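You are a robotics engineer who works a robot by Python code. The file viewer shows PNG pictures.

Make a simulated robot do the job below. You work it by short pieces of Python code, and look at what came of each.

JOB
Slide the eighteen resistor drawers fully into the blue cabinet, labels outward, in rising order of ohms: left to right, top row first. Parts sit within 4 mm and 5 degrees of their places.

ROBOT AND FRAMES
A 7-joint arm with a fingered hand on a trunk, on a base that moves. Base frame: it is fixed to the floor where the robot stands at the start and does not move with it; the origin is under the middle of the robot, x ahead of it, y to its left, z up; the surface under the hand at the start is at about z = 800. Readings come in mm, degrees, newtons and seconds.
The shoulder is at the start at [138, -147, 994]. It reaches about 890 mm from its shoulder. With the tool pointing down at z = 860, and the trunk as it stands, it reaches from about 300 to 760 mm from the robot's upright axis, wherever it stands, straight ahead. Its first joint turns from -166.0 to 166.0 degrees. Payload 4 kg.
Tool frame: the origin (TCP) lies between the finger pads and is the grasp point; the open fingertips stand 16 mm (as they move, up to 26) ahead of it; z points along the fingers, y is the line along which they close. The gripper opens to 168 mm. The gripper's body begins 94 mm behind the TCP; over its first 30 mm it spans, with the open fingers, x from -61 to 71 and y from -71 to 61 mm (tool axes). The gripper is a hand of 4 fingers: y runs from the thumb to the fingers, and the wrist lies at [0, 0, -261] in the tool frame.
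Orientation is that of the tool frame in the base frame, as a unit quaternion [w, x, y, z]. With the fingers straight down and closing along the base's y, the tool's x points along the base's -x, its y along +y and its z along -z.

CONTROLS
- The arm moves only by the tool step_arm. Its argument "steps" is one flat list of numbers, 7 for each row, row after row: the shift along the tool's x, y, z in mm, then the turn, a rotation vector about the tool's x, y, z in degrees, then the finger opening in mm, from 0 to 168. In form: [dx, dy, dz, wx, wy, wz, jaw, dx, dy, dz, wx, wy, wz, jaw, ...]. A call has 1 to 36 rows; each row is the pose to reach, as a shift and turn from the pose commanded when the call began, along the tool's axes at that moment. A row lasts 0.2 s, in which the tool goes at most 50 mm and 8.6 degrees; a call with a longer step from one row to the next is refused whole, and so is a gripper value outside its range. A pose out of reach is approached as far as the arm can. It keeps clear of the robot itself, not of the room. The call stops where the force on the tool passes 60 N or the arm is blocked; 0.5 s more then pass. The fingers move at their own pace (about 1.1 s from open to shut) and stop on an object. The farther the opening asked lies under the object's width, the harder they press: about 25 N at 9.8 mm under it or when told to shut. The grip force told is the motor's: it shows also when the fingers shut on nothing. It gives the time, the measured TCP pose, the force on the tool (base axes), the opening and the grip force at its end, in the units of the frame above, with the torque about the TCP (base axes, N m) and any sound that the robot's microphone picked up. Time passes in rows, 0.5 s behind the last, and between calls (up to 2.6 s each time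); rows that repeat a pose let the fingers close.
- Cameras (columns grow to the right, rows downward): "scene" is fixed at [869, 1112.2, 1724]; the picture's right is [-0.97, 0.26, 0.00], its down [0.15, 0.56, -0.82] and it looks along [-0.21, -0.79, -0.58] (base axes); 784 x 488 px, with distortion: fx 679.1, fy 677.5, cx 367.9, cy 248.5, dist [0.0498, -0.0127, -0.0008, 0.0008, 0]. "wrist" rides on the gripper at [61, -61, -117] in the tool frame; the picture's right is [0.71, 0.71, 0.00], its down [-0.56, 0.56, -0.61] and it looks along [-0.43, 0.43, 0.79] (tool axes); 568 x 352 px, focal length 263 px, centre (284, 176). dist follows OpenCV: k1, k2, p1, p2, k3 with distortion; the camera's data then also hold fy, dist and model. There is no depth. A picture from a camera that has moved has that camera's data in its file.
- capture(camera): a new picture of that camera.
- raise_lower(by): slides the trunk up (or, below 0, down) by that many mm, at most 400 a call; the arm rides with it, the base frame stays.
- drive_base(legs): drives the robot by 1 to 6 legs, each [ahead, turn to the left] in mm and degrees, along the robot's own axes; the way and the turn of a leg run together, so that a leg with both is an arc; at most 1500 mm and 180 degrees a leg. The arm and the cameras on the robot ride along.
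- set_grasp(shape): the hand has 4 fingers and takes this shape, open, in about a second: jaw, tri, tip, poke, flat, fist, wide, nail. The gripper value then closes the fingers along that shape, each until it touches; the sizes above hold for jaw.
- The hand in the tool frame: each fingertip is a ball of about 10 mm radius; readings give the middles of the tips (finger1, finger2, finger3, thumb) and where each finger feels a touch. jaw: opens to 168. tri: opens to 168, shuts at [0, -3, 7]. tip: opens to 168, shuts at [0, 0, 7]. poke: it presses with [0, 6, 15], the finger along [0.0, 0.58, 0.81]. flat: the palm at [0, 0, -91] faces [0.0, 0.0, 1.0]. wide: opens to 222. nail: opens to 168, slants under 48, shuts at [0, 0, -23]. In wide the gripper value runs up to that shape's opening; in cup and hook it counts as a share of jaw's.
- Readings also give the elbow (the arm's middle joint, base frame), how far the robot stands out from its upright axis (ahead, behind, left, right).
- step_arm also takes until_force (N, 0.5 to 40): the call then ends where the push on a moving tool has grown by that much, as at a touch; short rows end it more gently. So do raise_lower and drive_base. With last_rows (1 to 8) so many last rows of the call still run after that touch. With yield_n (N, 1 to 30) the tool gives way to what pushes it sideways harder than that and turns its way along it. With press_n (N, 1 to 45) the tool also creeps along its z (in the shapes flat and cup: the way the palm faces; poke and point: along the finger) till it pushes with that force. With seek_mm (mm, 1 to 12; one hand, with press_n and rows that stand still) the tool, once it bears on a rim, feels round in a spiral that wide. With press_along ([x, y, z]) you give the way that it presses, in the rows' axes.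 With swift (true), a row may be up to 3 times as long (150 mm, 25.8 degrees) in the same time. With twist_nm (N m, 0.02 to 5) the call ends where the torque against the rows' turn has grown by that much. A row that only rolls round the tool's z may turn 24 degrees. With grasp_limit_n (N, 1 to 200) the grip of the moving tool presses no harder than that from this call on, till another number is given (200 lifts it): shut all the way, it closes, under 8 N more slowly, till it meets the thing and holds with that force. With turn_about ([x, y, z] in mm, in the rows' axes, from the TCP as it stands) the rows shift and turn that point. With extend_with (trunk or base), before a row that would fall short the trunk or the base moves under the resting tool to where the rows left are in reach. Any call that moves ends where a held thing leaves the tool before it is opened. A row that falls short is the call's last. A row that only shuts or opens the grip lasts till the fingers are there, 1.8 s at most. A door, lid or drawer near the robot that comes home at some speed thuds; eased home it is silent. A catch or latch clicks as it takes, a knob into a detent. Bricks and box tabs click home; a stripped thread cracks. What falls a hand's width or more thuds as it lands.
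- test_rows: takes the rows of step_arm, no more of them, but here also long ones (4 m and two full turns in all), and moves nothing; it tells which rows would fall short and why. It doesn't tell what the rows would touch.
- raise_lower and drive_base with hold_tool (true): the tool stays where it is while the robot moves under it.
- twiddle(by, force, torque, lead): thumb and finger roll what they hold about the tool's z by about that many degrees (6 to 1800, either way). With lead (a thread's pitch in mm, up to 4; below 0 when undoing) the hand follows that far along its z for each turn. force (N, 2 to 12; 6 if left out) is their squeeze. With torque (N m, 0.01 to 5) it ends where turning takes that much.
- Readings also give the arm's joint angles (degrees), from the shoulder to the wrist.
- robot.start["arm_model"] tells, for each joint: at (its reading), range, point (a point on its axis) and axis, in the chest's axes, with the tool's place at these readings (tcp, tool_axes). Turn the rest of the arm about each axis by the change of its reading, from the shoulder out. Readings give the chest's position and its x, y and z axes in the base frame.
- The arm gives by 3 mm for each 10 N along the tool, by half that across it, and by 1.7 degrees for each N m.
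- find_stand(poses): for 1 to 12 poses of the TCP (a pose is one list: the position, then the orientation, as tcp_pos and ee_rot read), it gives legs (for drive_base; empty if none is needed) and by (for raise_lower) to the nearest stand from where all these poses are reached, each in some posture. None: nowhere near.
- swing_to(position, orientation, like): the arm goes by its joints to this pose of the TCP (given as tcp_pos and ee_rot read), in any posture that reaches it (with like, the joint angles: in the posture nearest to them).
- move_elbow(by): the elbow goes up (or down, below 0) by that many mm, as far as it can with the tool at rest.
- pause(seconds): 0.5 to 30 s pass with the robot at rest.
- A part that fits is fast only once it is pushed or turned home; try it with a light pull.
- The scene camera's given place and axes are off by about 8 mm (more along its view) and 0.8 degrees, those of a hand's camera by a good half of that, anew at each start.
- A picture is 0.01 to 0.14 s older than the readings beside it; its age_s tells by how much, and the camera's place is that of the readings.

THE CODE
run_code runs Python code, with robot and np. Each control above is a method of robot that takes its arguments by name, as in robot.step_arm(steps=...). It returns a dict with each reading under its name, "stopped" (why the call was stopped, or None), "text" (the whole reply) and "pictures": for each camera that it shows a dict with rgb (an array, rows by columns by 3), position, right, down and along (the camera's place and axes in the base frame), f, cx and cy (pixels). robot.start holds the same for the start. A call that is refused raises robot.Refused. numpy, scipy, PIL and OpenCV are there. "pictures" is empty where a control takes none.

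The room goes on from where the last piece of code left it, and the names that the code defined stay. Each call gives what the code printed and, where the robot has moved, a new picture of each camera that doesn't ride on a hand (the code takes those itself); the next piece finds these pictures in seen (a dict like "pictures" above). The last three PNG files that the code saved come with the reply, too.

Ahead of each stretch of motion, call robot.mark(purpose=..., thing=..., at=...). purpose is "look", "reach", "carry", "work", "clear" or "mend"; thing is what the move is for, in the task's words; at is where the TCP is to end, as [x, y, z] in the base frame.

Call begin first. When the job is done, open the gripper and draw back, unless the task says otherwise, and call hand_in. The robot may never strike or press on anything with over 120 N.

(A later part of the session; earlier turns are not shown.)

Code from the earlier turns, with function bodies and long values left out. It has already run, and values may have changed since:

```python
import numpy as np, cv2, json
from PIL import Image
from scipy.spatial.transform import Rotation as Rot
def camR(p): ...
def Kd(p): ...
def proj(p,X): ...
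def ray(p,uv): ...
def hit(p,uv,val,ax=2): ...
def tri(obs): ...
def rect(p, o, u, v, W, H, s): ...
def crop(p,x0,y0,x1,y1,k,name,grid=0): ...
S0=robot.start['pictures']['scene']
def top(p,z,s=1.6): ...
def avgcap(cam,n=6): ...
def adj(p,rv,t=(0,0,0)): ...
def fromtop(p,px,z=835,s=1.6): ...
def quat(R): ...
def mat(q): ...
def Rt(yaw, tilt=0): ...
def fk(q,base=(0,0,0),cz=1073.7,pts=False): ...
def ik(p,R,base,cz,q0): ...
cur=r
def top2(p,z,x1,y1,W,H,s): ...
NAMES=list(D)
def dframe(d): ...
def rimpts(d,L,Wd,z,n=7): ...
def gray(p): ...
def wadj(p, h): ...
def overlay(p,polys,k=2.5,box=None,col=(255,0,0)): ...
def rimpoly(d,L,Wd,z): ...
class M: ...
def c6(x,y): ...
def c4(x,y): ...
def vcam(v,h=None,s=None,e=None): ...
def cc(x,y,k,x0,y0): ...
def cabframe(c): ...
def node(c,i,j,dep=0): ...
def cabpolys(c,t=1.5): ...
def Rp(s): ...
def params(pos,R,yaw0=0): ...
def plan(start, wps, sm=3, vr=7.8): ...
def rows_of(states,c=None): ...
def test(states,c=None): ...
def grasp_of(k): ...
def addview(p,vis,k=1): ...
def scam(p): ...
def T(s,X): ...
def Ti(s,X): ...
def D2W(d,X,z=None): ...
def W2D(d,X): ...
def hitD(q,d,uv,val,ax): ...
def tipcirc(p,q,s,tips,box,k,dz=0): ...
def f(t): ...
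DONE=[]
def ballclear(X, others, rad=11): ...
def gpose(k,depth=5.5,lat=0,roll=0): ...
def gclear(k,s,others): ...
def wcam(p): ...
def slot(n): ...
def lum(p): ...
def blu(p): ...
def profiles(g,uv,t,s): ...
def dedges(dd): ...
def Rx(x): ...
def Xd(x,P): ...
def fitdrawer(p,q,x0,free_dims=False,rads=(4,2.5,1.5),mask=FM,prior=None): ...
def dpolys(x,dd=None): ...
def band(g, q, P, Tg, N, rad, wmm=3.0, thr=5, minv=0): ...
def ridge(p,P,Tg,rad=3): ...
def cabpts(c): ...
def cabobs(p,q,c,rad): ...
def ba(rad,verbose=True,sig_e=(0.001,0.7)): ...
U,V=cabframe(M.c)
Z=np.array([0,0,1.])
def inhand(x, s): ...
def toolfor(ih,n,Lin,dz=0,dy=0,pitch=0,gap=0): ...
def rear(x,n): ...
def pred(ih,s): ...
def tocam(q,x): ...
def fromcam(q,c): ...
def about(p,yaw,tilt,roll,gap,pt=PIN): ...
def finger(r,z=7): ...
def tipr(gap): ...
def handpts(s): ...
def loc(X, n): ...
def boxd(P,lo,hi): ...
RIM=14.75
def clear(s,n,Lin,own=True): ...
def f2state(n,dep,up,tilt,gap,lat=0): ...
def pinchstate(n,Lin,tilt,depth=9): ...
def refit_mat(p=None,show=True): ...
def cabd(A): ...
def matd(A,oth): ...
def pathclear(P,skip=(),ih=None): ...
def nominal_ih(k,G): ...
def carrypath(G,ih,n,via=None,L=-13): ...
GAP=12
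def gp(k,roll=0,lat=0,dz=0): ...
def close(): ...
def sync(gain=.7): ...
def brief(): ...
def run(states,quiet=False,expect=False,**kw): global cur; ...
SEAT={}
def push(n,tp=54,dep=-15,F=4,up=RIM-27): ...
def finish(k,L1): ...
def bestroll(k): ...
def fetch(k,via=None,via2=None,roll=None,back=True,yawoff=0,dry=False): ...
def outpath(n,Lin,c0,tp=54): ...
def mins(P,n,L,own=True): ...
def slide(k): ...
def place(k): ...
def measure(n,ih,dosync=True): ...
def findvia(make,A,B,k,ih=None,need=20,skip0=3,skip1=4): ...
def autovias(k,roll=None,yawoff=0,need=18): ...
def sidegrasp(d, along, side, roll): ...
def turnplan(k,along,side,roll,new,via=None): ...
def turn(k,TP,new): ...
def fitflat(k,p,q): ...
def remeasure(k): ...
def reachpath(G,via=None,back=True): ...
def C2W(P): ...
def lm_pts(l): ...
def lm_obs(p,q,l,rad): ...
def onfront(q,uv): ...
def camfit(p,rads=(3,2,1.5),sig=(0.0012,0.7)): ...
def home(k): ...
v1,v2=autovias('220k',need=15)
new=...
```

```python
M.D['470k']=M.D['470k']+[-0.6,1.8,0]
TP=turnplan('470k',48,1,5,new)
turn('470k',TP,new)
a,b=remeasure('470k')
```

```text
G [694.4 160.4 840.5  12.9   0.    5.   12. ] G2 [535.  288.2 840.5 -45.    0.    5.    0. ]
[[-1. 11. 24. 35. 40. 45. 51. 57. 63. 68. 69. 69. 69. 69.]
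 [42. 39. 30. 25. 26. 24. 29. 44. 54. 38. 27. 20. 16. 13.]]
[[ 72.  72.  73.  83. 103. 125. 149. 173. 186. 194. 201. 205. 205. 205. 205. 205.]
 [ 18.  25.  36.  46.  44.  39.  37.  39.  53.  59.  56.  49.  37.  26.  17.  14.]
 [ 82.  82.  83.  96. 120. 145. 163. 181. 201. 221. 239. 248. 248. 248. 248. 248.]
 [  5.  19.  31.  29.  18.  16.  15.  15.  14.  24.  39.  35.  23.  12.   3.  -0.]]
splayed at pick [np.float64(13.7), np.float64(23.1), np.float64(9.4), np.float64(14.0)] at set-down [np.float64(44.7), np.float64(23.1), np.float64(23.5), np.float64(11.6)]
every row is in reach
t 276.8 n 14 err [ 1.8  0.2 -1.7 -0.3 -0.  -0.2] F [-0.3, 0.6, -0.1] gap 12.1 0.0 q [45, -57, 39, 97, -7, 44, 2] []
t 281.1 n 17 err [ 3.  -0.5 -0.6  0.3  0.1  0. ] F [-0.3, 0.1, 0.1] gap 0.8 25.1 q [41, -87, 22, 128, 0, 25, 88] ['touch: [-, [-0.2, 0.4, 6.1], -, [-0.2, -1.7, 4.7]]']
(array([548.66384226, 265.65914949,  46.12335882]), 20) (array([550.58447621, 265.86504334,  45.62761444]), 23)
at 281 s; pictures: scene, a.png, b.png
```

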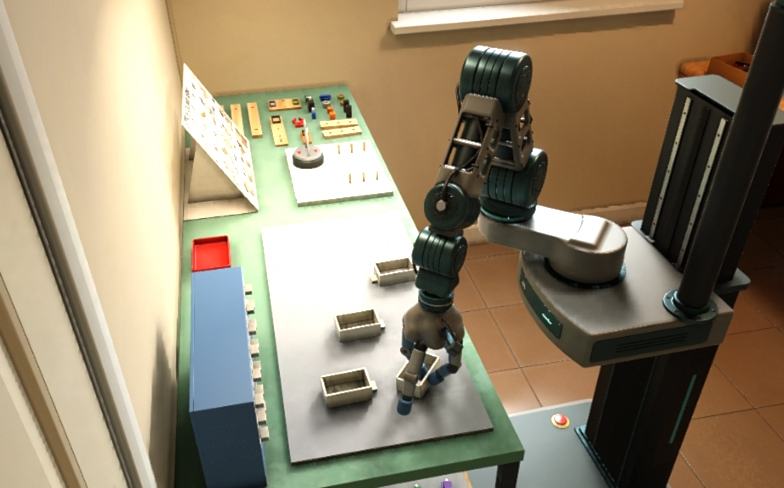

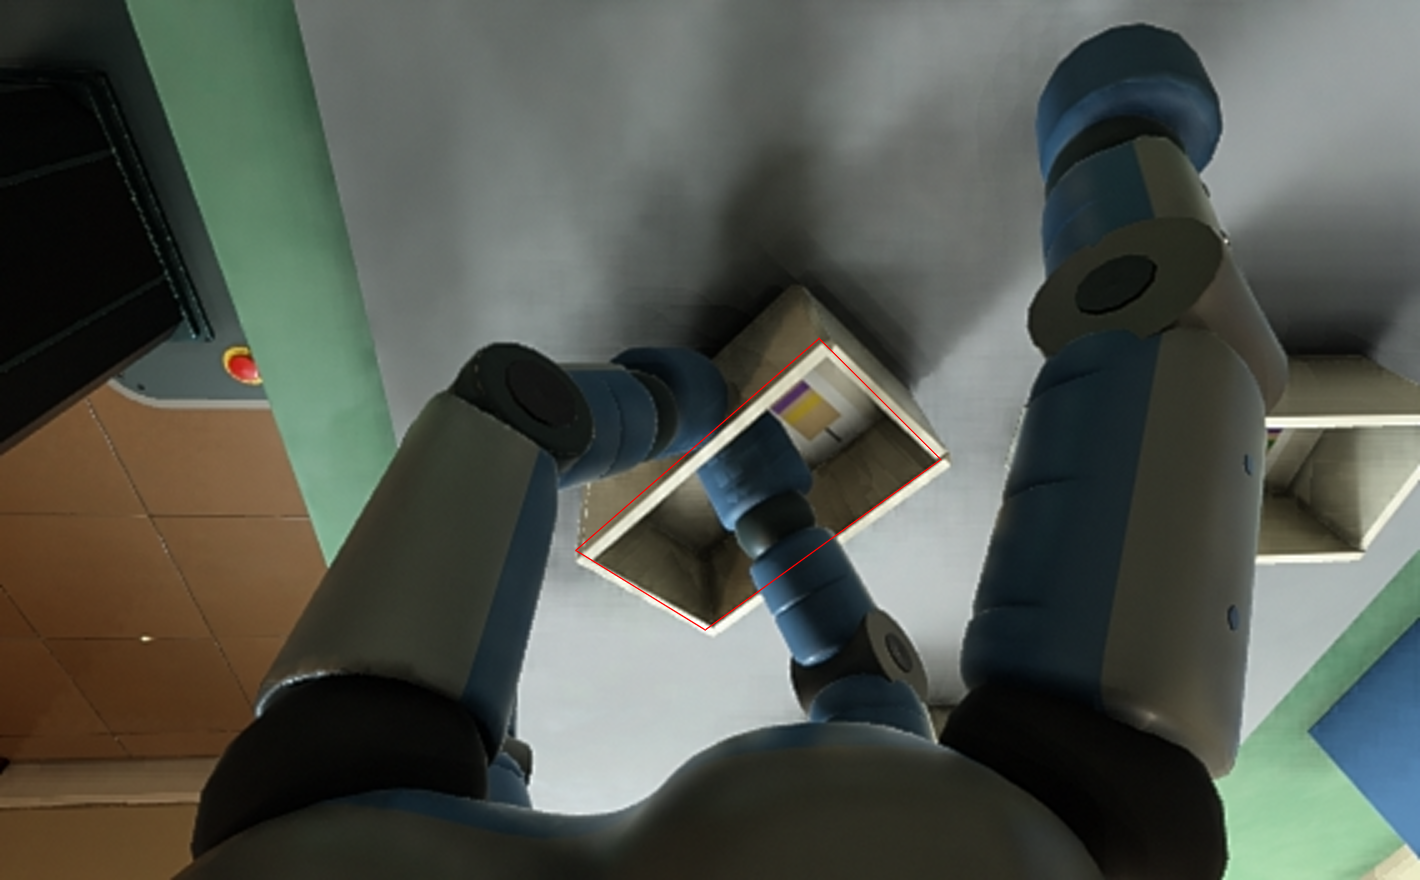

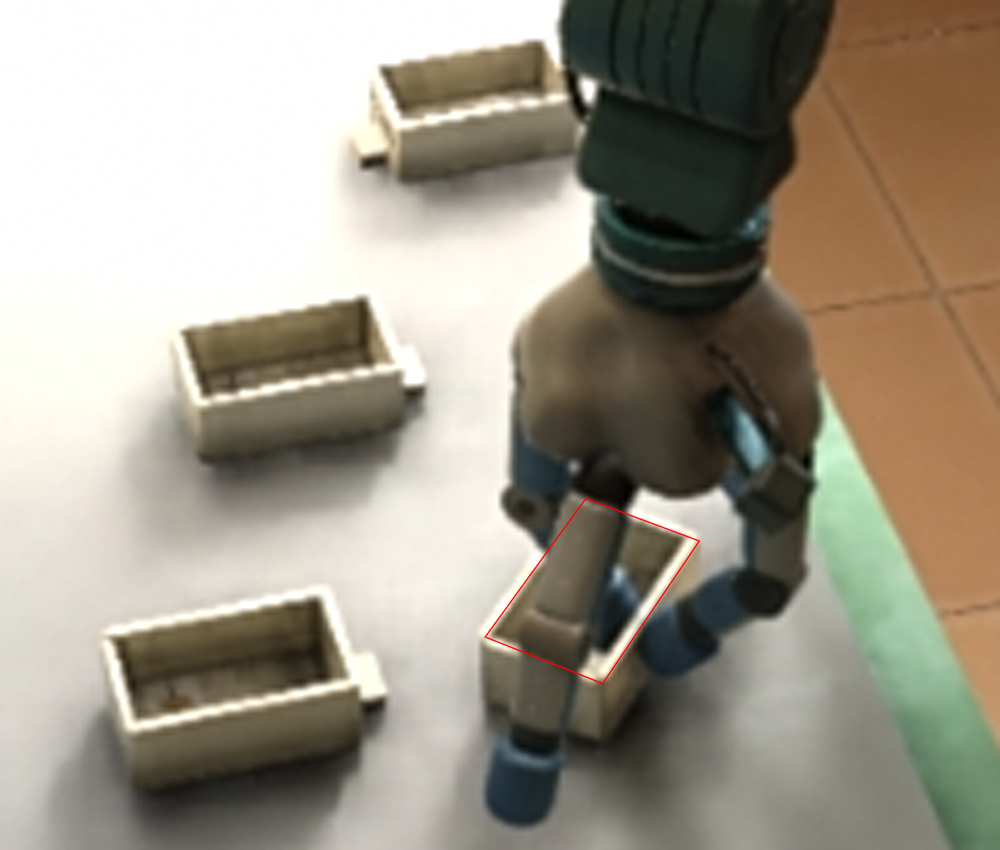

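```python
M.D['470k']=(a+b)/2;sync(.6)
fetch('470k',back=False);refit_mat()
```

```text
470k G [521.2 236.5 839.5  45.9   0.    0.   12. ] rows 20 13 clear [202.  12.] [203.  14.] [33. 43. 17. 22.] every row is in reach | every row is in reach
t 286.1 n 20 err [-0.3 -0.1 -0.7  0.1  0.1  0. ] F [-0.2, 0.3, -0.1] gap 12.2 0.0 q [44, -84, 20, 132, 0, 29, -8] []
t 289.6 n 14 err [ 0.8 -0.6  0.5  0.2 -0.2 -0.1] F [0.6, 0.6, 0.4] gap 0.5 24.5 q [26, -54, 35, 86, 3, 56, 26] ['touch: [-, [0.1, 1.8, 5.6], -, [-0.3, -0.9, 6.0]]']
cam ((9, 28), 50, 0.05, [-0.1, 1.1, 1.0]) fit 95 0.17 agree 7 /27 rear [-17.43   0.99  -1.91  -0.18   1.4   -0.28] in hand [ 1.4 -2.  -2.8]
shifts {'1M': None, '2M2': None}
at 290 s; pictures: scene, b.png, a.png
```

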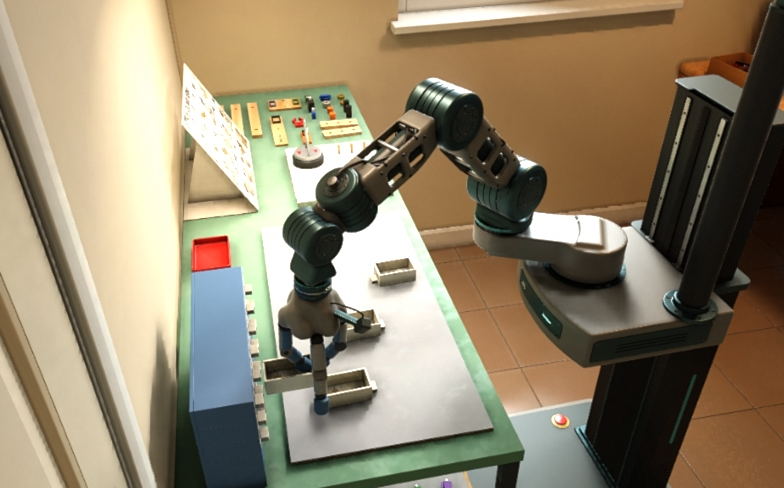

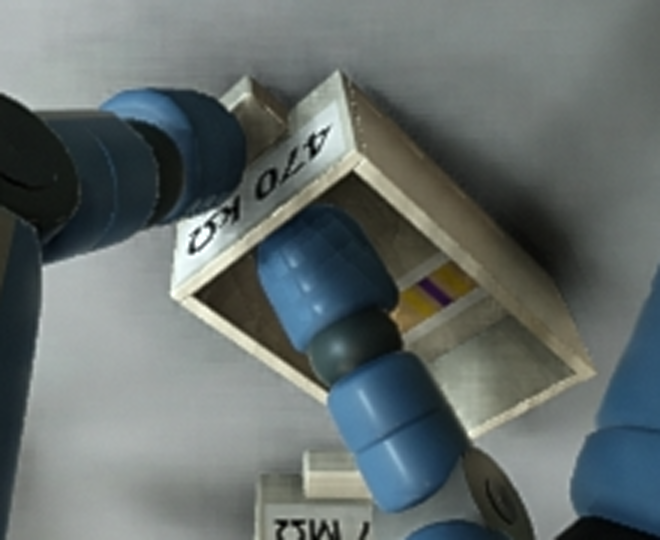

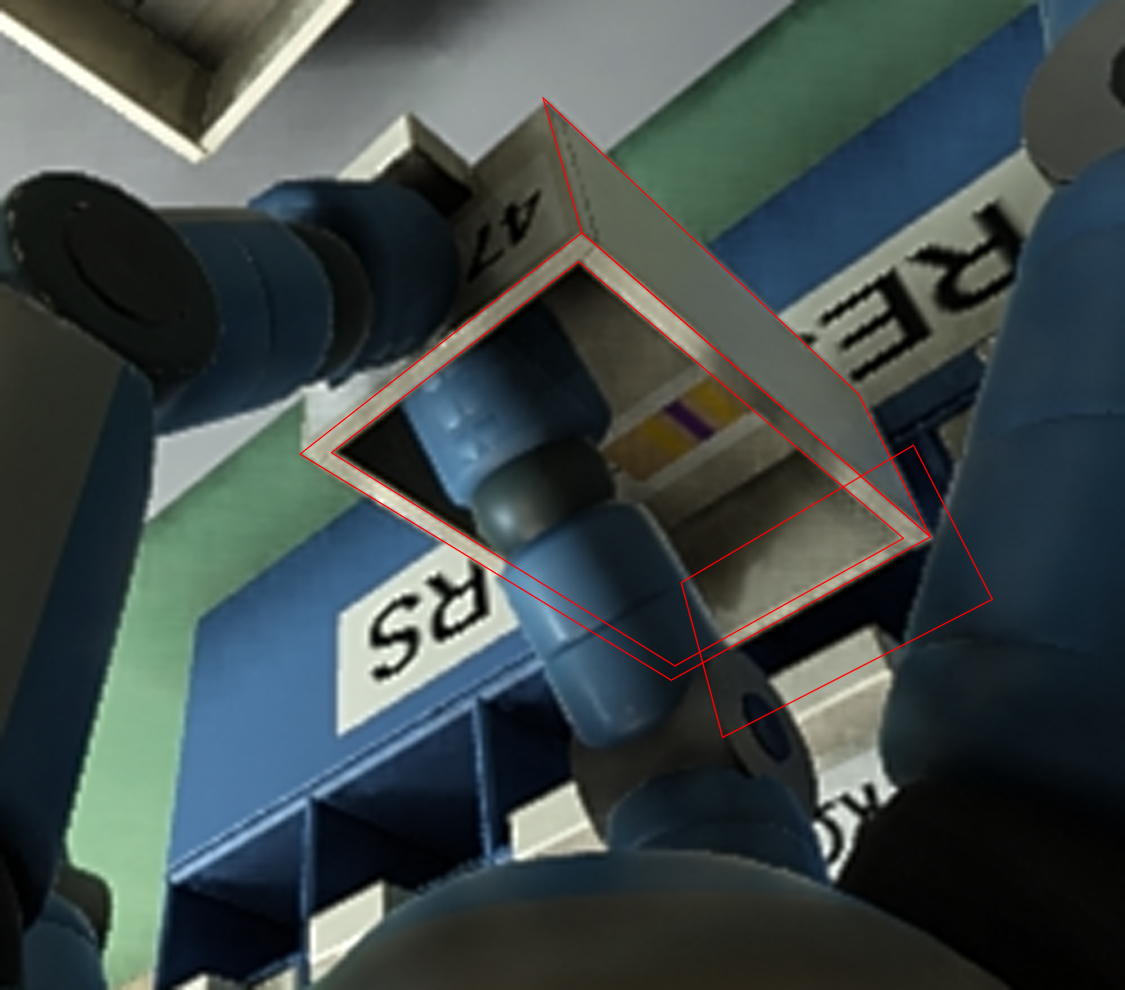

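```python
def outpath(n,Lin,c0,tp=54):
    f=Lin-85;b0=T(c0,[0,10,7]);b=loc(b0,n);dr=0 if Lin>=42 else 1.2/Lin*(97-Lin)
    r1=about(b0+U*1+Z*2,c0[3],c0[4],c0[5],GAP,np.array([0,tipr(7),7]))
    rel=about(b0+U*2+Z*6,c0[3],c0[4],c0[5],GAP,np.array([0,tipr(GAP),7]))
    p1=f2state(n,b[0]+1,RIM+16,c0[4]+3,GAP,b[1])
    p2=f2state(n,f-26,RIM+14,tp-12,GAP)
    p3=f2state(n,f-34,RIM-27-dr,tp,GAP)
    p4=f2state(n,f-28,RIM-27-dr,tp,GAP)
    return np.vstack([r1,rel,plan(rel,[(p1,13),(p2,20),(p3,22),(p4,10)],sm=2)])
def reachpath(G,via=None,back=True):
    c=M.cmd.copy();b=c.copy();b[:3]+=-U*22+Z*(20 if c[2]<900 else 6)
    a=G.copy();a[2]+=48
    return plan(c,[(b,18)]+([(np.r_[via],40)] if via is not None else [])+[(a,42),(G,15)])
if place('470k'):
    crop(M.Wp,200,60,450,280,3,'c.png')
    refit_mat()
    v1,v2=autovias('1M',need=15)
    fetch('1M',v1,v2);refit_mat()
```

```text
t 291.5 n 7 err [ 1.5  0.3 -0.6  0.  -0.  -0. ] F [0.3, -0.3, -0.8] gap 0.5 25.1 q [25, -50, 38, 80, 4, 56, 23] ['touch: [-, [-0.1, 1.9, 4.8], -, [0.8, -0.3, 5.9]]']
t 292.8 n 4 err [-0.4 -0.4  0.1  0.1  0.1 -0.1] F [0.1, -0.3, -1.2] gap 0.0 6.6 q [34, -68, 32, 97, 16, 28, 24] ['touch: [-, [0.0, 3.8, 3.7], -, [0.2, -0.7, 9.3]]']
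way out {'cab': 15.6, 'tabs': 2.6, 'wall': 1.5, 'tab': -1.1, 'mat': 7.7}
t 295.1 n 9 err [ 1.9 -0.5 -1.  -0.1  0.   0.1] F [-0.1, 0.8, 0.2] gap 12.1 0.0 q [38, -93, 41, 121, 44, -14, 55] []
touch F [-3.2, -0.8, 0.3] ['touch: [-, [0.9, 17.6, 12.6], -, -]', "stopped in row 14: the force on the tool changed by as much as was asked; the commanded pose now lies on the row's line, as far along as the tool got"]
ball at [-20.6  -0.9 -13.8]
HOME 470k
shifts {'1M': None, '2M2': None}
None None
1M G [581.3 106.3 839.5  -1.1   0.    0.   12. ] rows 14 11 clear [26. 13.] [-3. 23.] [33. 51. 17. 35.] every row is in reach | every row is in reach
t 301.8 n 14 err [-0.4 -0.7 -0.2 -0.1 -0.2 -0. ] F [-0.3, -0.5, 0.7] gap 11.9 0.1 q [52, -66, 23, 126, 0, 31, 13] []
t 305.5 n 12 err [ 0.2  0.1 -1.5 -0.1 -0.1 -0. ] F [0.0, 0.3, -0.1] gap 1.0 25.2 q [32, -53, 33, 90, 2, 54, 21] ['touch: [-, [0.3, 2.0, 6.8], -, [0.2, -1.1, 4.9]]']
cam ((4, 15), 17, 0.1, [-1.2, 0.0, 0.1]) fit 103 0.13 agree 21 /27 rear [-17.54  -0.33  -0.65  -0.28   0.06  -0.03] in hand [-0.2 -2.2 -3.3]
shifts {'2M2': None}
at 306 s; pictures: scene, c.png, b.png, a.png
```

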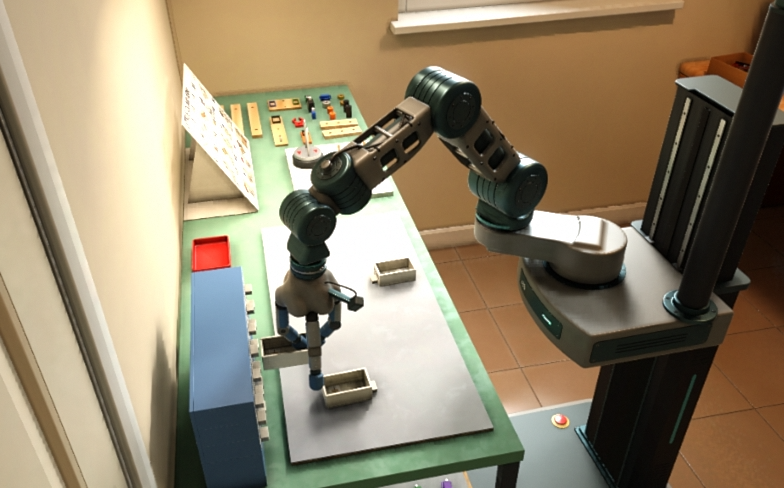

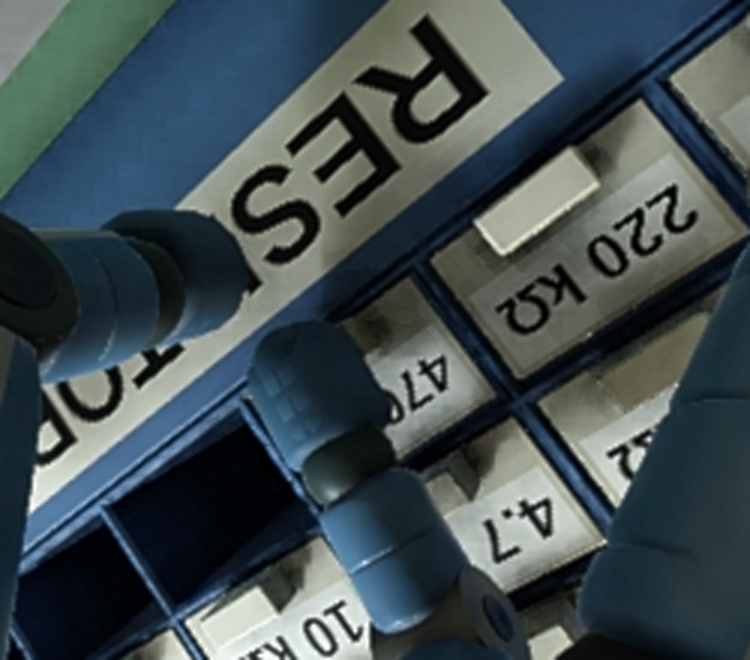

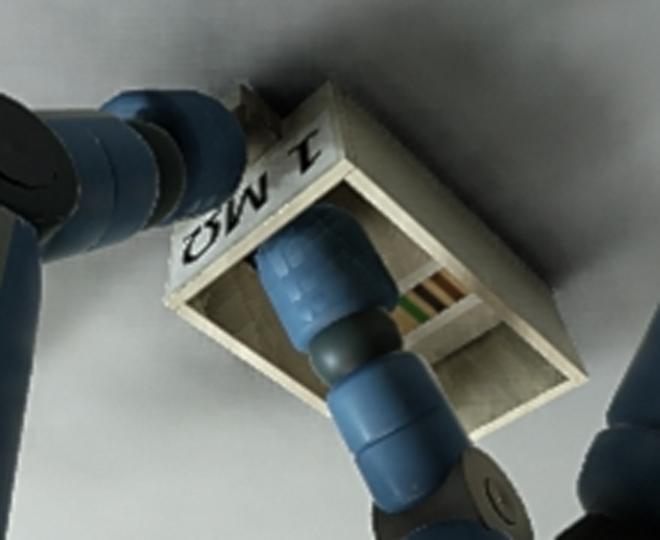

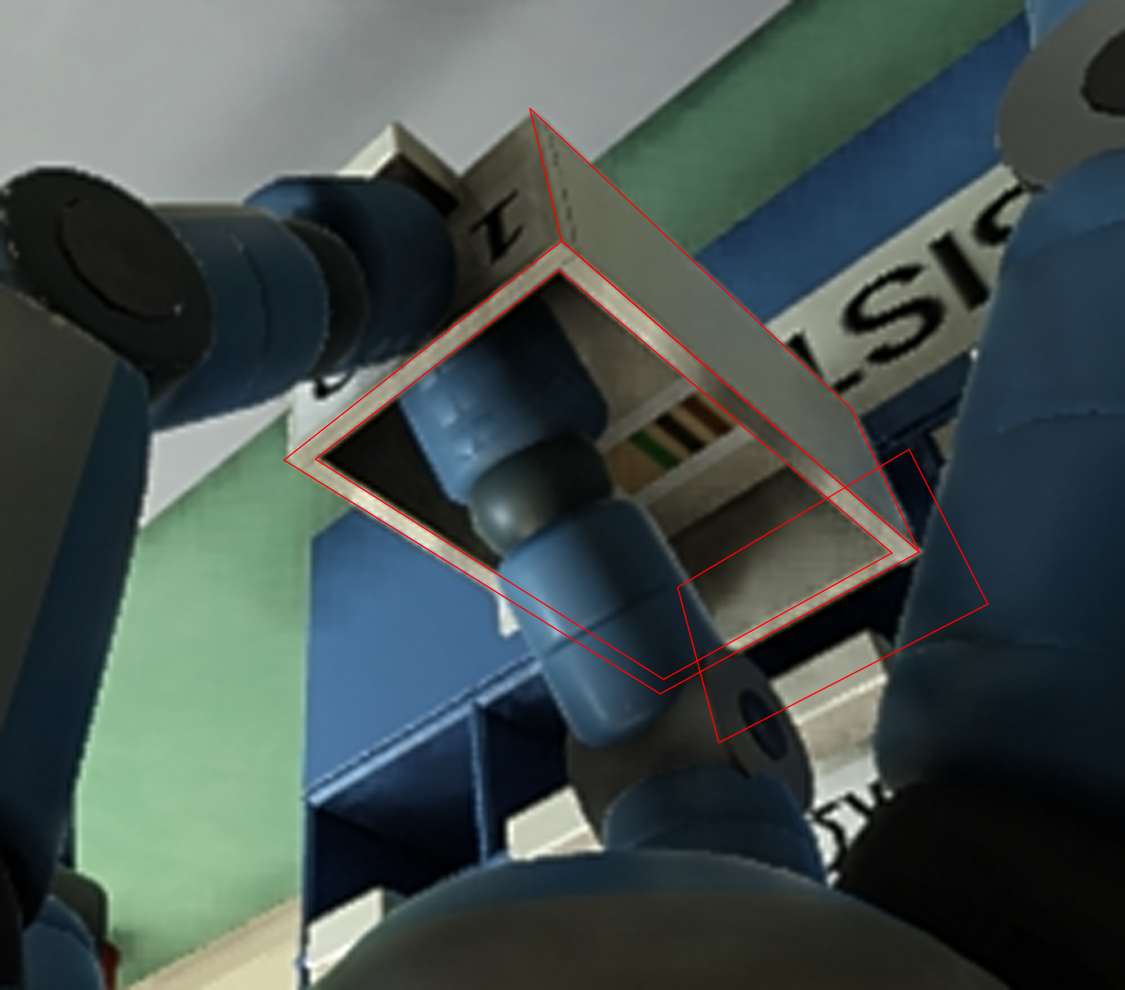

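```python
Sx=avgcap('scene',3)
if place('1M'):
    crop(M.Wp,200,60,450,280,3,'c.png')
    im=np.hstack([overlay(scam(p),[rimpoly(M.D['2M2'],*M.dim)],9,(365,245,430,295)) for p in(S0,Sx)]);Image.fromarray(im).save('a.png')
    v1,v2=autovias('2M2',yawoff=-360,need=15)
    fetch('2M2',v1,v2,yawoff=-360,dry=True)
```

```text
t 307.3 n 7 err [ 1.1 -1.   0.5 -0.   0.1 -0.1] F [0.5, -0.3, -0.2] gap 1.0 24.8 q [29, -48, 37, 83, 3, 57, 18] ['touch: [-, [-0.2, 2.0, 6.2], -, [-0.1, -1.1, 5.9]]']
t 308.6 n 4 err [ 0.7 -2.   1.8  0.2  0.1 -0.2] F [0.0, 0.6, -0.4] gap 0.3 5.9 q [36, -64, 29, 103, 14, 25, 20] ['touch: [-, [0.3, 2.8, 3.8], -, [0.0, -1.4, 8.7]]']
way out {'cab': 15.1, 'tabs': 2.1, 'wall': 1.9, 'tab': -1.0, 'mat': 11.6}
t 310.9 n 9 err [ 0.   0.1 -0.8 -0.1  0.3  0.2] F [1.0, 0.6, 0.5] gap 10.5 0.1 q [44, -93, 39, 126, 42, -21, 53] []
touch F [-3.1, 0.4, -0.9] ['touch: [-, [0.6, 19.4, 13.1], -, -]', "stopped in row 14: the force on the tool changed by as much as was asked; the commanded pose now lies on the row's line, as far along as the tool got"]
ball at [-21.4  -0.1 -13.9]
HOME 1M
[664. 129. 895. -66.  35.   0.  12.] None
2M2 G [ 538.2  -45.4  839.5 -180.5    0.     0.    12. ] rows 31 29 clear [20. 13.] [-3. 25.] [33. 52. 17. 36.] every row is in reach | every row is in reach
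[[ -3.   7.  20.  34.  36.  34.  33.  33.  34.  37.  39.  41.  42.  46.  52.  64.  80.  77.  77.  83. 100. 125. 155. 186. 219. 237. 247. 250. 250. 250. 250.]
 [ 25.  26.  32.  36.  39.  42.  46.  50.  54.  59.  61.  61.  61.  60.  60.  60.  60.  60.  60.  60.  60.  60.  61.  61.  61.  61.  55.  42.  28.  17.  13.]]
[[253. 253. 253. 246. 234. 210. 184. 159. 137. 119. 106. 100. 100.  78.  59.  50.  47.  46.  47.  50.  54.  61.  68.  73.  65.  56.  45.  36.  33.]
 [ 18.  33.  52.  63.  66.  67.  68.  69.  70.  71.  73.  74.  75.  76.  77.  78.  79.  80.  81.  82.  83.  78.  77.  76.  76.  76.  77.  78.  79.]
 [305. 305. 305. 302. 296. 289. 277. 262. 249. 235. 222. 210. 199. 189. 179. 171. 158. 139. 117.  97.  81.  70.  60.  52.  45.  39.  29.  20.  17.]
 [  2.  16.  36.  47.  50.  52.  53.  54.  55.  57.  58.  59.  61.  62.  63.  64.  66.  67.  68.  70.  71.  72.  73.  75.  73.  67.  65.  65.  66.]]
at 314 s; pictures: scene, c.png, a.png
```

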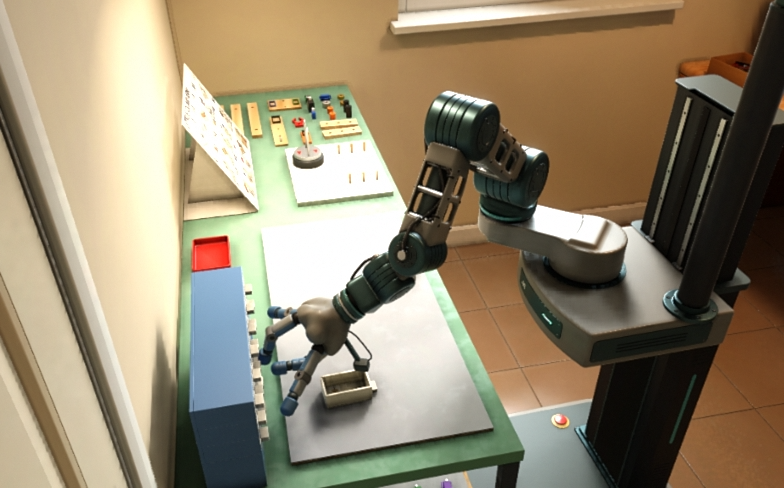

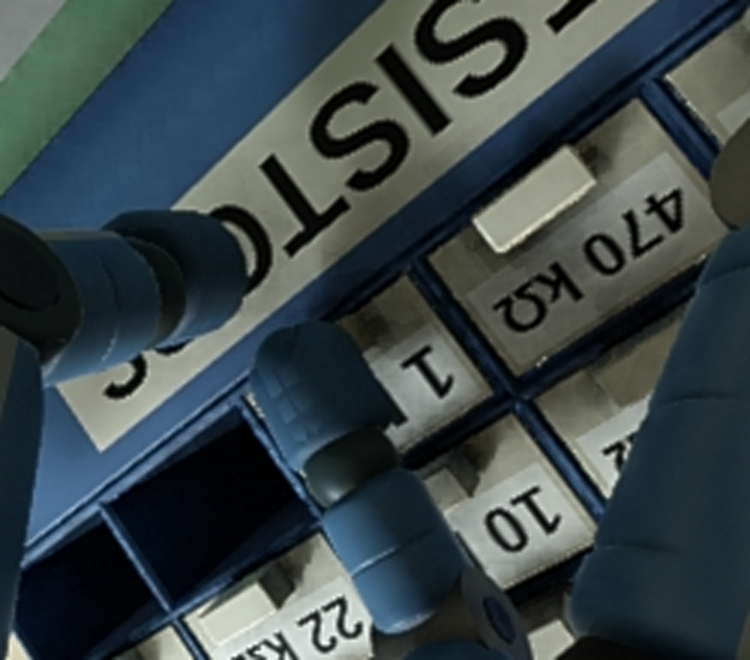

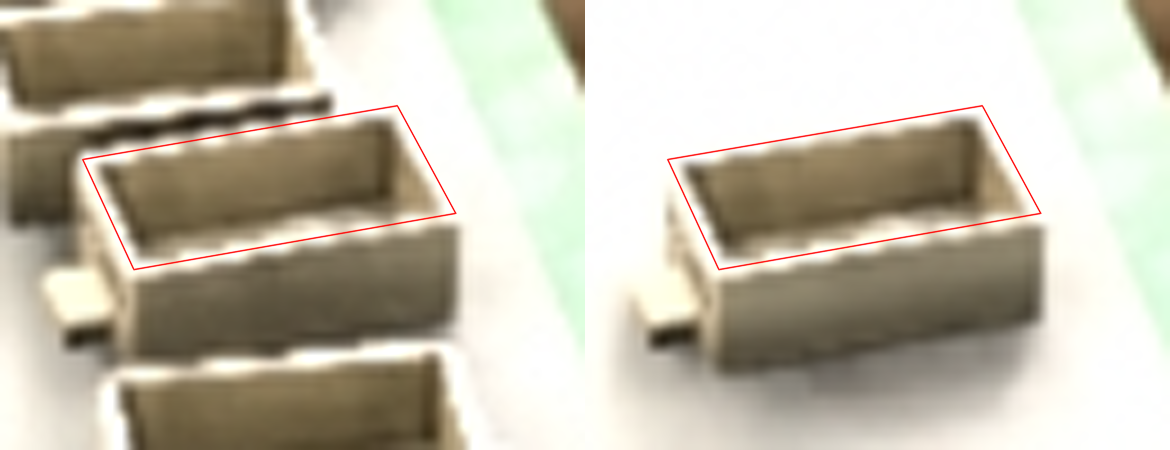

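```python
fetch('2M2',v1,v2,yawoff=-360);refit_mat()
```

```text
2M2 G [ 538.2  -45.4  839.5 -180.5    0.     0.    12. ] rows 31 29 clear [20. 13.] [-3. 25.] [33. 52. 17. 36.] every row is in reach | every row is in reach
t 321.2 n 31 err [ 0.8 -0.6 -1.   0.2 -0.1 -0.1] F [-0.6, -0.3, -0.6] gap 11.3 0.1 q [70, -60, 23, 126, 0, 31, 168] []
t 327.9 n 30 err [ 0.6 -0.6 -0.3  0.2  0.2 -0. ] F [-0.8, -1.1, 0.2] gap 0.9 24.8 q [44, -62, 35, 87, 2, 55, 17] ['touch: [-, [-0.9, 1.9, 4.6], -, [-0.1, -1.0, 5.8]]']
cam ((0, 18), 0, 0.1, [-1.7, 0.7, 0.2]) fit 100 0.11 agree 18 /27 rear [-18.01   0.95  -0.72  -0.03   1.05   0.16] in hand [ 1.  -2.5 -4. ]
shifts {}
at 328 s; pictures: scene, b.png, a.png
```

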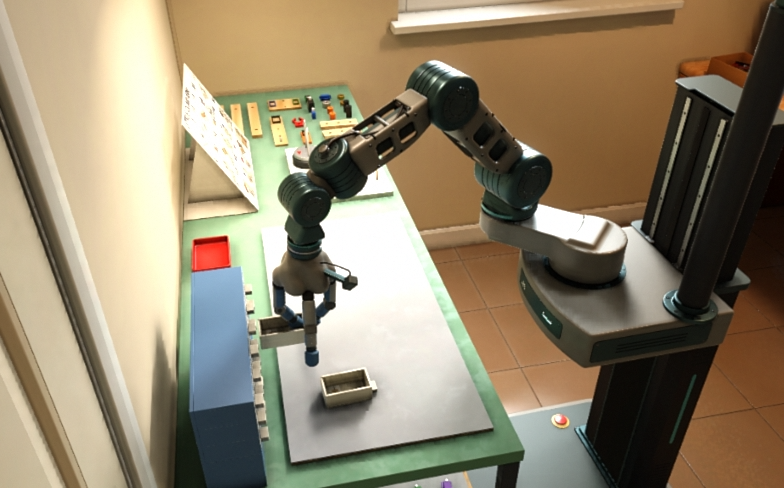

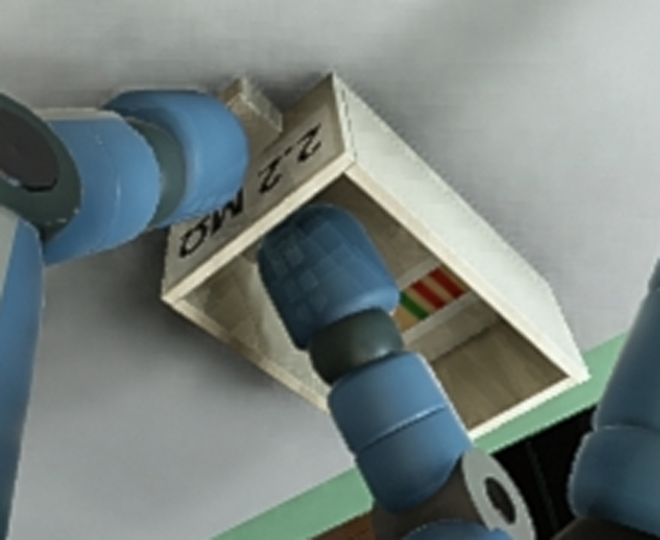

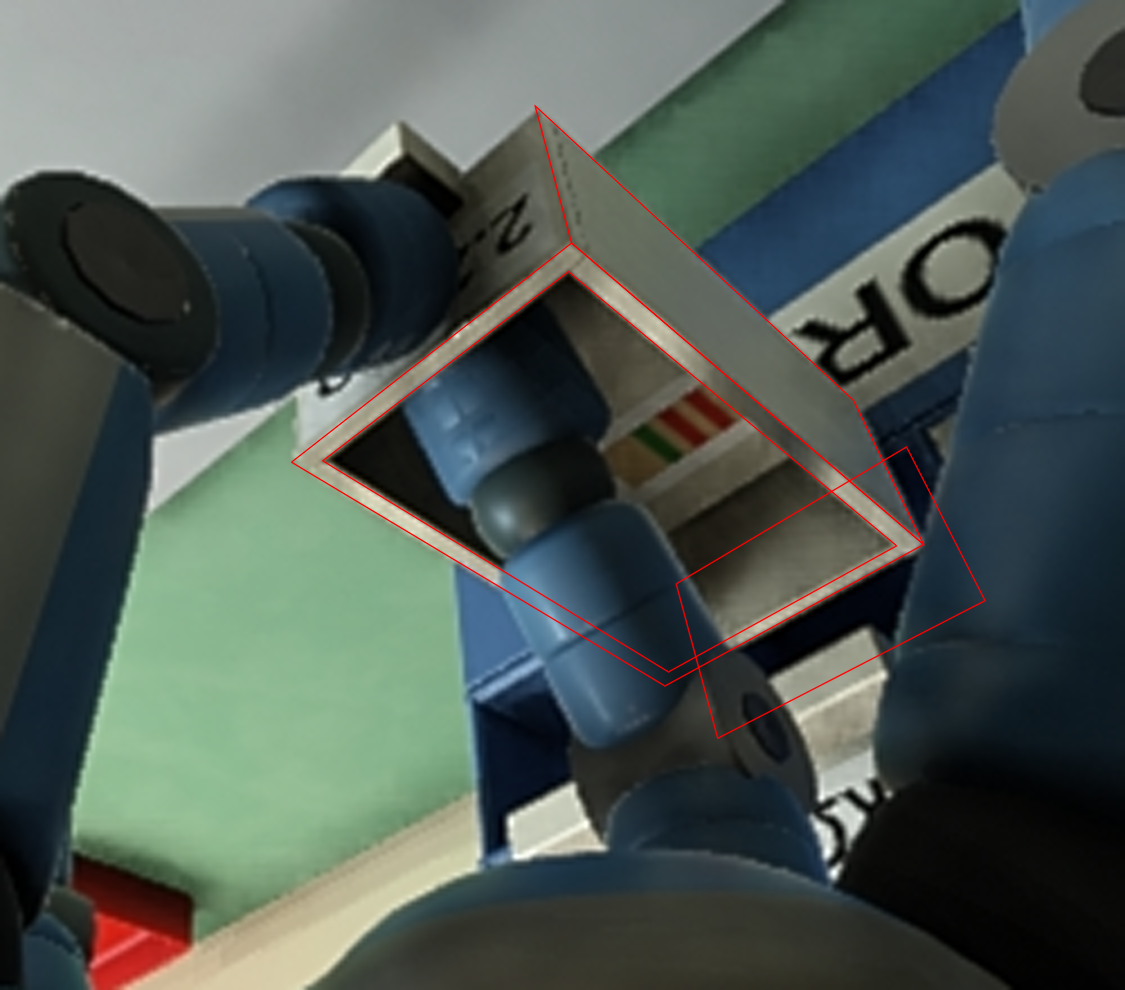

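```python
if place('2M2'):
    crop(M.Wp,200,60,450,280,3,'c.png')
    refit_mat()
    v1,v2=autovias('4M7',need=15)
    fetch('4M7',v1,v2)
```

```text
t 329.7 n 7 err [ 0.7  1.4 -1.4  0.1 -0.2 -0. ] F [0.0, 0.2, -0.5] gap 0.9 24.9 q [41, -57, 39, 80, 3, 57, 15] ['touch: [-, [-0.2, 2.9, 5.1], -, [0.3, -0.6, 6.3]]']
t 331.0 n 4 err [ 0.4  0.1 -0.1 -0.1  0.2  0.2] F [0.4, 0.6, -1.4] gap 0.5 6.1 q [53, -76, 33, 96, 12, 26, 16] ['touch: [-, [-0.1, 3.9, 4.3], -, [-0.1, -2.1, 9.2]]']
way out {'cab': 14.7, 'tabs': 1.7, 'wall': 1.5, 'tab': -2.3, 'mat': 39.0}
t 333.3 n 9 err [-0.5  0.7 -0.9 -0.1  0.   0.1] F [1.1, 1.0, -0.8] gap 12.1 0.1 q [65, -103, 40, 120, 34, -22, 41] []
touch F [-3.3, 1.0, -0.6] ['touch: [-, [0.2, 17.6, 12.7], -, -]', "stopped in row 14: the force on the tool changed by as much as was asked; the commanded pose now lies on the row's line, as far along as the tool got"]
ball at [-21.    0.5 -14. ]
HOME 2M2
shifts {}
None None
4M7 G [643.5 265.1 839.5  -1.1   0.    0.   12. ] rows 14 11 clear [22. 13.] [-3. 42.] [33. 50. 17. 33.] every row is in reach | every row is in reach
t 340.2 n 14 err [-0.1  1.   0.2 -0.1  0.4 -0.1] F [1.3, 0.0, -0.2] gap 12.7 0.0 q [44, -78, 37, 100, 0, 43, 32] []
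t 343.7 n 12 err [ 1.8  0.1 -1.4 -0.1  0.1  0. ] F [-0.6, -0.9, 0.1] gap 1.5 24.9 q [49, -60, 34, 86, 1, 55, 11] ['touch: [-, [-0.3, 2.8, 5.1], -, [0.1, -0.9, 5.3]]']
cam ((0, 17), 0, 0.11, [-2.3, 0.0, -0.2]) fit 108 0.12 agree 15 /27 rear [-16.29  -0.78   1.11  -0.06  -0.68   0.35] in hand [-1.1 -2.  -3.9]
at 344 s; pictures: scene, c.png, b.png, a.png
```

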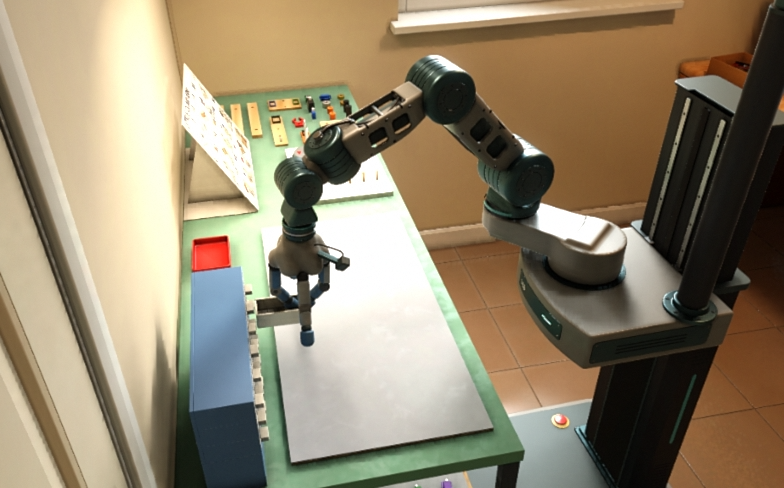

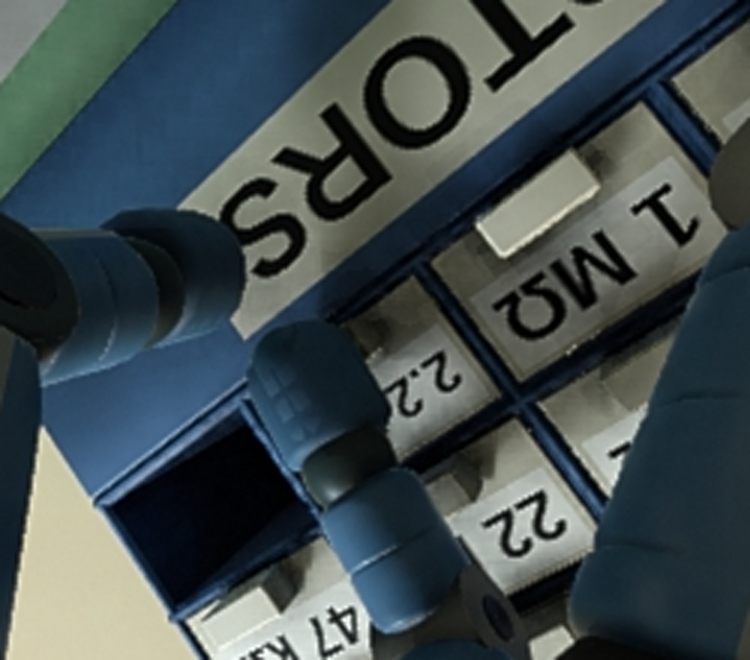

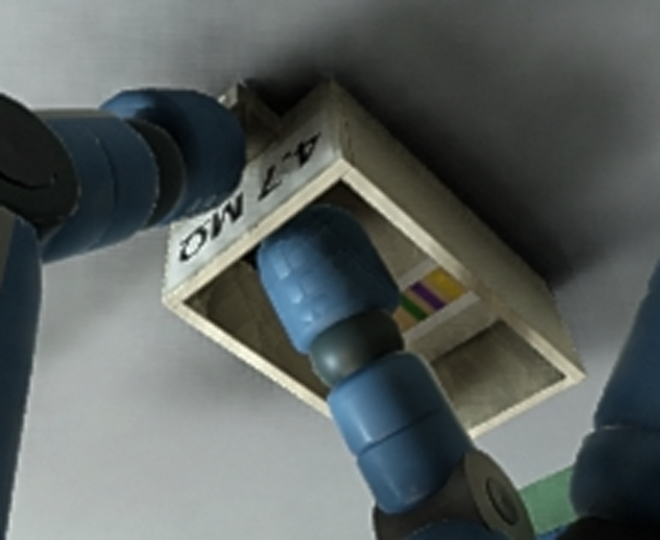

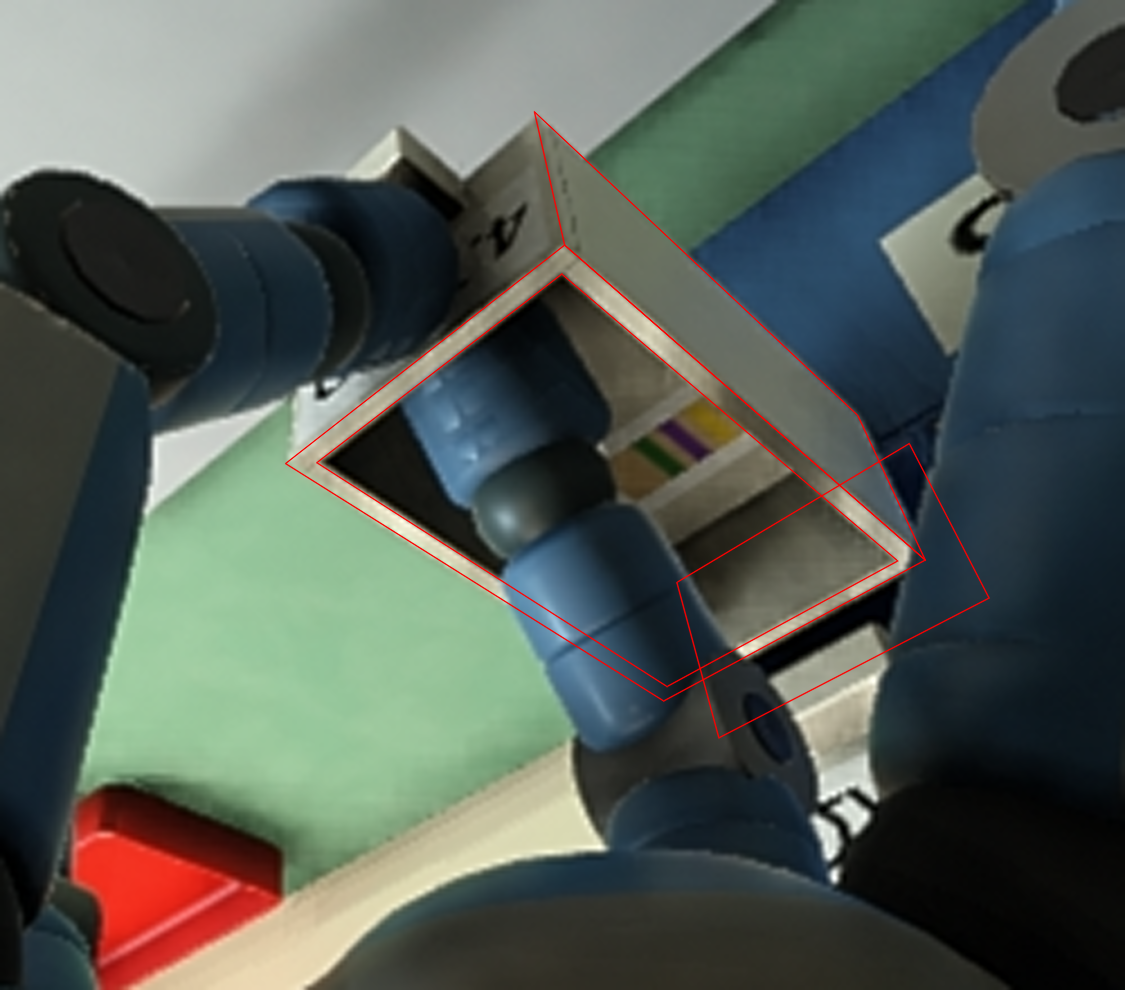

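```python
if place('4M7'):
    crop(M.Wp,200,60,450,280,3,'c.png')
    R=Rot.from_rotvec(-V*np.radians(36)).as_matrix()@Rt(M.c[3]+45)
    tgt=C2W([0,0,940]);dirv=R@(np.array([-0.435,0.435,0.789])+np.array([-0.557,0.558,-0.615])*(-45/263));dirv/=np.linalg.norm(dirv)
    cam=tgt-dirv*360;E=np.r_[params(cam-R@[65.5,-64.8,-120.6],R,40),168]
    b=M.cmd.copy();b[:3]+=-U*45+Z*15
    P=plan(M.cmd,[(b,22),(E,38)]);P[:,6]=np.where(np.arange(len(P))>=4,168,GAP)
    print(E.round(1),pathclear(P).round(0).T,test(P))
```

```text
t 345.4 n 6 err [ 0.3  0.3 -1.1 -0.   0.2  0. ] F [-0.1, 0.3, -1.0] gap 1.9 25.1 q [45, -55, 39, 79, 2, 59, 10] ['touch: [-, [0.0, 2.1, 5.0], -, [-0.3, -0.9, 4.8]]']
t 346.7 n 4 err [-1.4 -1.1  0.5 -0.2 -0.4 -0. ] F [0.2, 0.3, -0.6] gap 1.9 6.5 q [56, -71, 31, 99, 8, 26, 12] ['touch: [-, [0.1, 3.4, 4.0], -, [-0.7, -2.2, 8.1]]']
way out {'cab': 16.2, 'tabs': 3.2, 'wall': 0.7, 'tab': -2.1, 'mat': 39.0}
t 349.0 n 9 err [ 0.6  0.3  0.8  0.1  0.2 -0. ] F [0.4, -0.4, 0.3] gap 13.4 0.1 q [72, -100, 39, 122, 26, -28, 31] []
touch F [-3.5, 0.9, -0.5] ['touch: [-, [-0.4, 18.5, 12.9], -, -]', "stopped in row 14: the force on the tool changed by as much as was asked; the commanded pose now lies on the row's line, as far along as the tool got"]
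ball at [-20.5  -0.3 -14.8]
HOME 4M7
[ 663.6  254.7 1053.    47.3   24.6  -27.2  168. ] [[ -1.  14.  32.  47.   7.  18.  33.  50.  69.  88. 108. 123. 129.]
 [ 43.  48.  57.  72.  34.  55.  77.  99. 121. 143. 166. 183. 189.]] every row is in reach
fingertips at the last pose, as now bent (base frame): [[591.0, 347.0, 1011.0], [676.0, 264.0, 1054.0], [721.0, 163.0, 1115.0], [658.0, 244.0, 1042.0]]
at 353 s; pictures: scene, c.png
```

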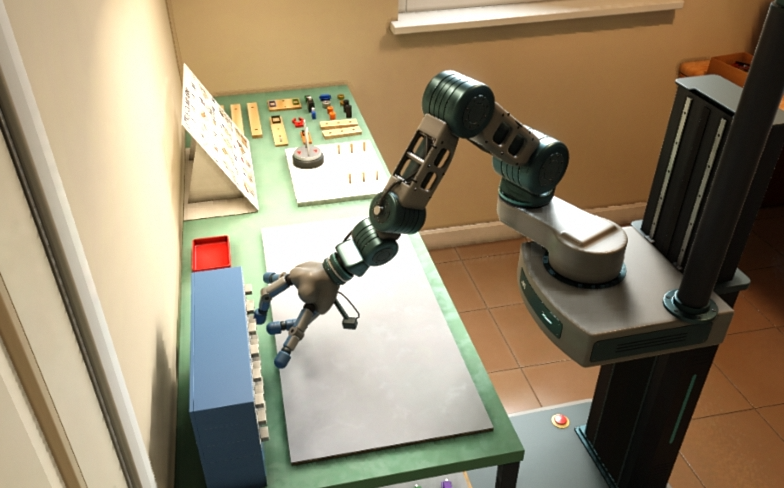

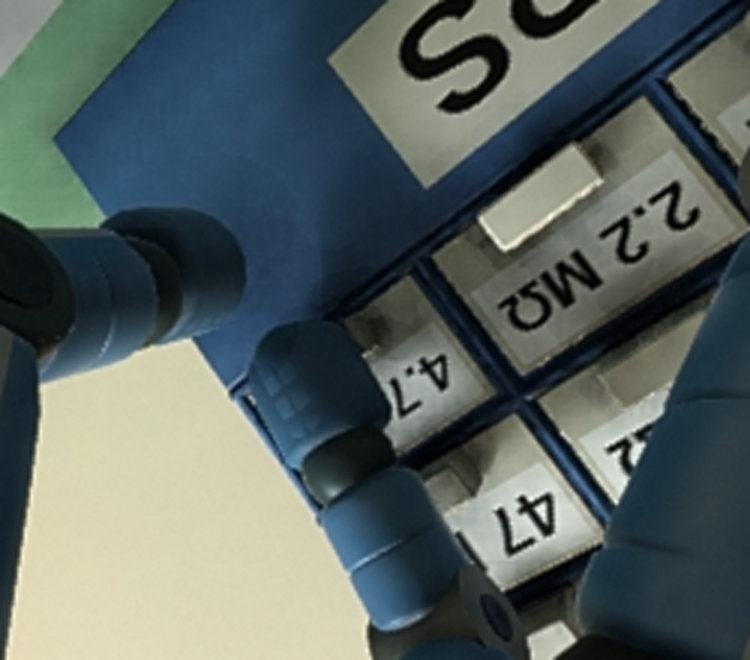

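```python
P[:,6]=np.where(np.arange(len(P))>=6,168,GAP)
robot.mark(purpose='clear',thing='blue cabinet',at=E[:3].round().tolist())
run(P)
Wf=avgcap('wrist',5);Sf=avgcap('scene',4)
qf,info=camfit(Wf);print(info)
Image.fromarray(crop(Wf,0,0,568,352,2.5,None)[::-1,::-1]).save('a.png')
im=rect(qf,C2W([0,185,1010]),-V,-Z,370,190,4)
for n in range(18):
    a=slot(n)-C2W([0,0,0]);x=(185-a@V)*4;y=(1010-a[2]+1.25)*4
    cv2.rectangle(im,(int(x-100),int(y-64)),(int(x+100),int(y+64)),(255,0,0),1)
Image.fromarray(im).save('b.png')
qs=scam(Sf)
tabs=[np.array([slot(n)+U*d+V*y+Z*(RIM-23) for d,y in[(0,-10.5),(-12.5,-10.5),(-12.5,10.5),(0,10.5)]]) for n in range(18)]
Image.fromarray(np.hstack([overlay(qs,tabs,7,(232,275,282,448)),crop(S0,175,60,405,280,5.5,None)[:1211,:10]*0 if False else crop(Sf,232,275,282,448,7,None)])).save('c.png')
d=np.abs(Sf['rgb'].astype(int)-S0['rgb']).mean(2)
print('unchanged areas: tray',d[236:268,193:230].mean().round(1),'board',d[70:215,185:255].mean().round(1),'parts',d[95:145,230:362].mean().round(1),'cabinet',d[275:480,192:238].mean().round(1))
```

```text
t 356.2 n 13 err [-0.4  0.1  0.2 -0.1  0.3  0.3] F [0.7, -0.2, 0.3] gap 167.6 0.1 q [48, -102, 4, 114, 35, 34, -17] []
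((0, 52), 0, 0.11, [-1.8, 0.4, 0.2])
unchanged areas: tray 2.8 board 0.9 parts 2.2 cabinet 10.2
at 356 s; pictures: scene, a.png, b.png, c.png
```

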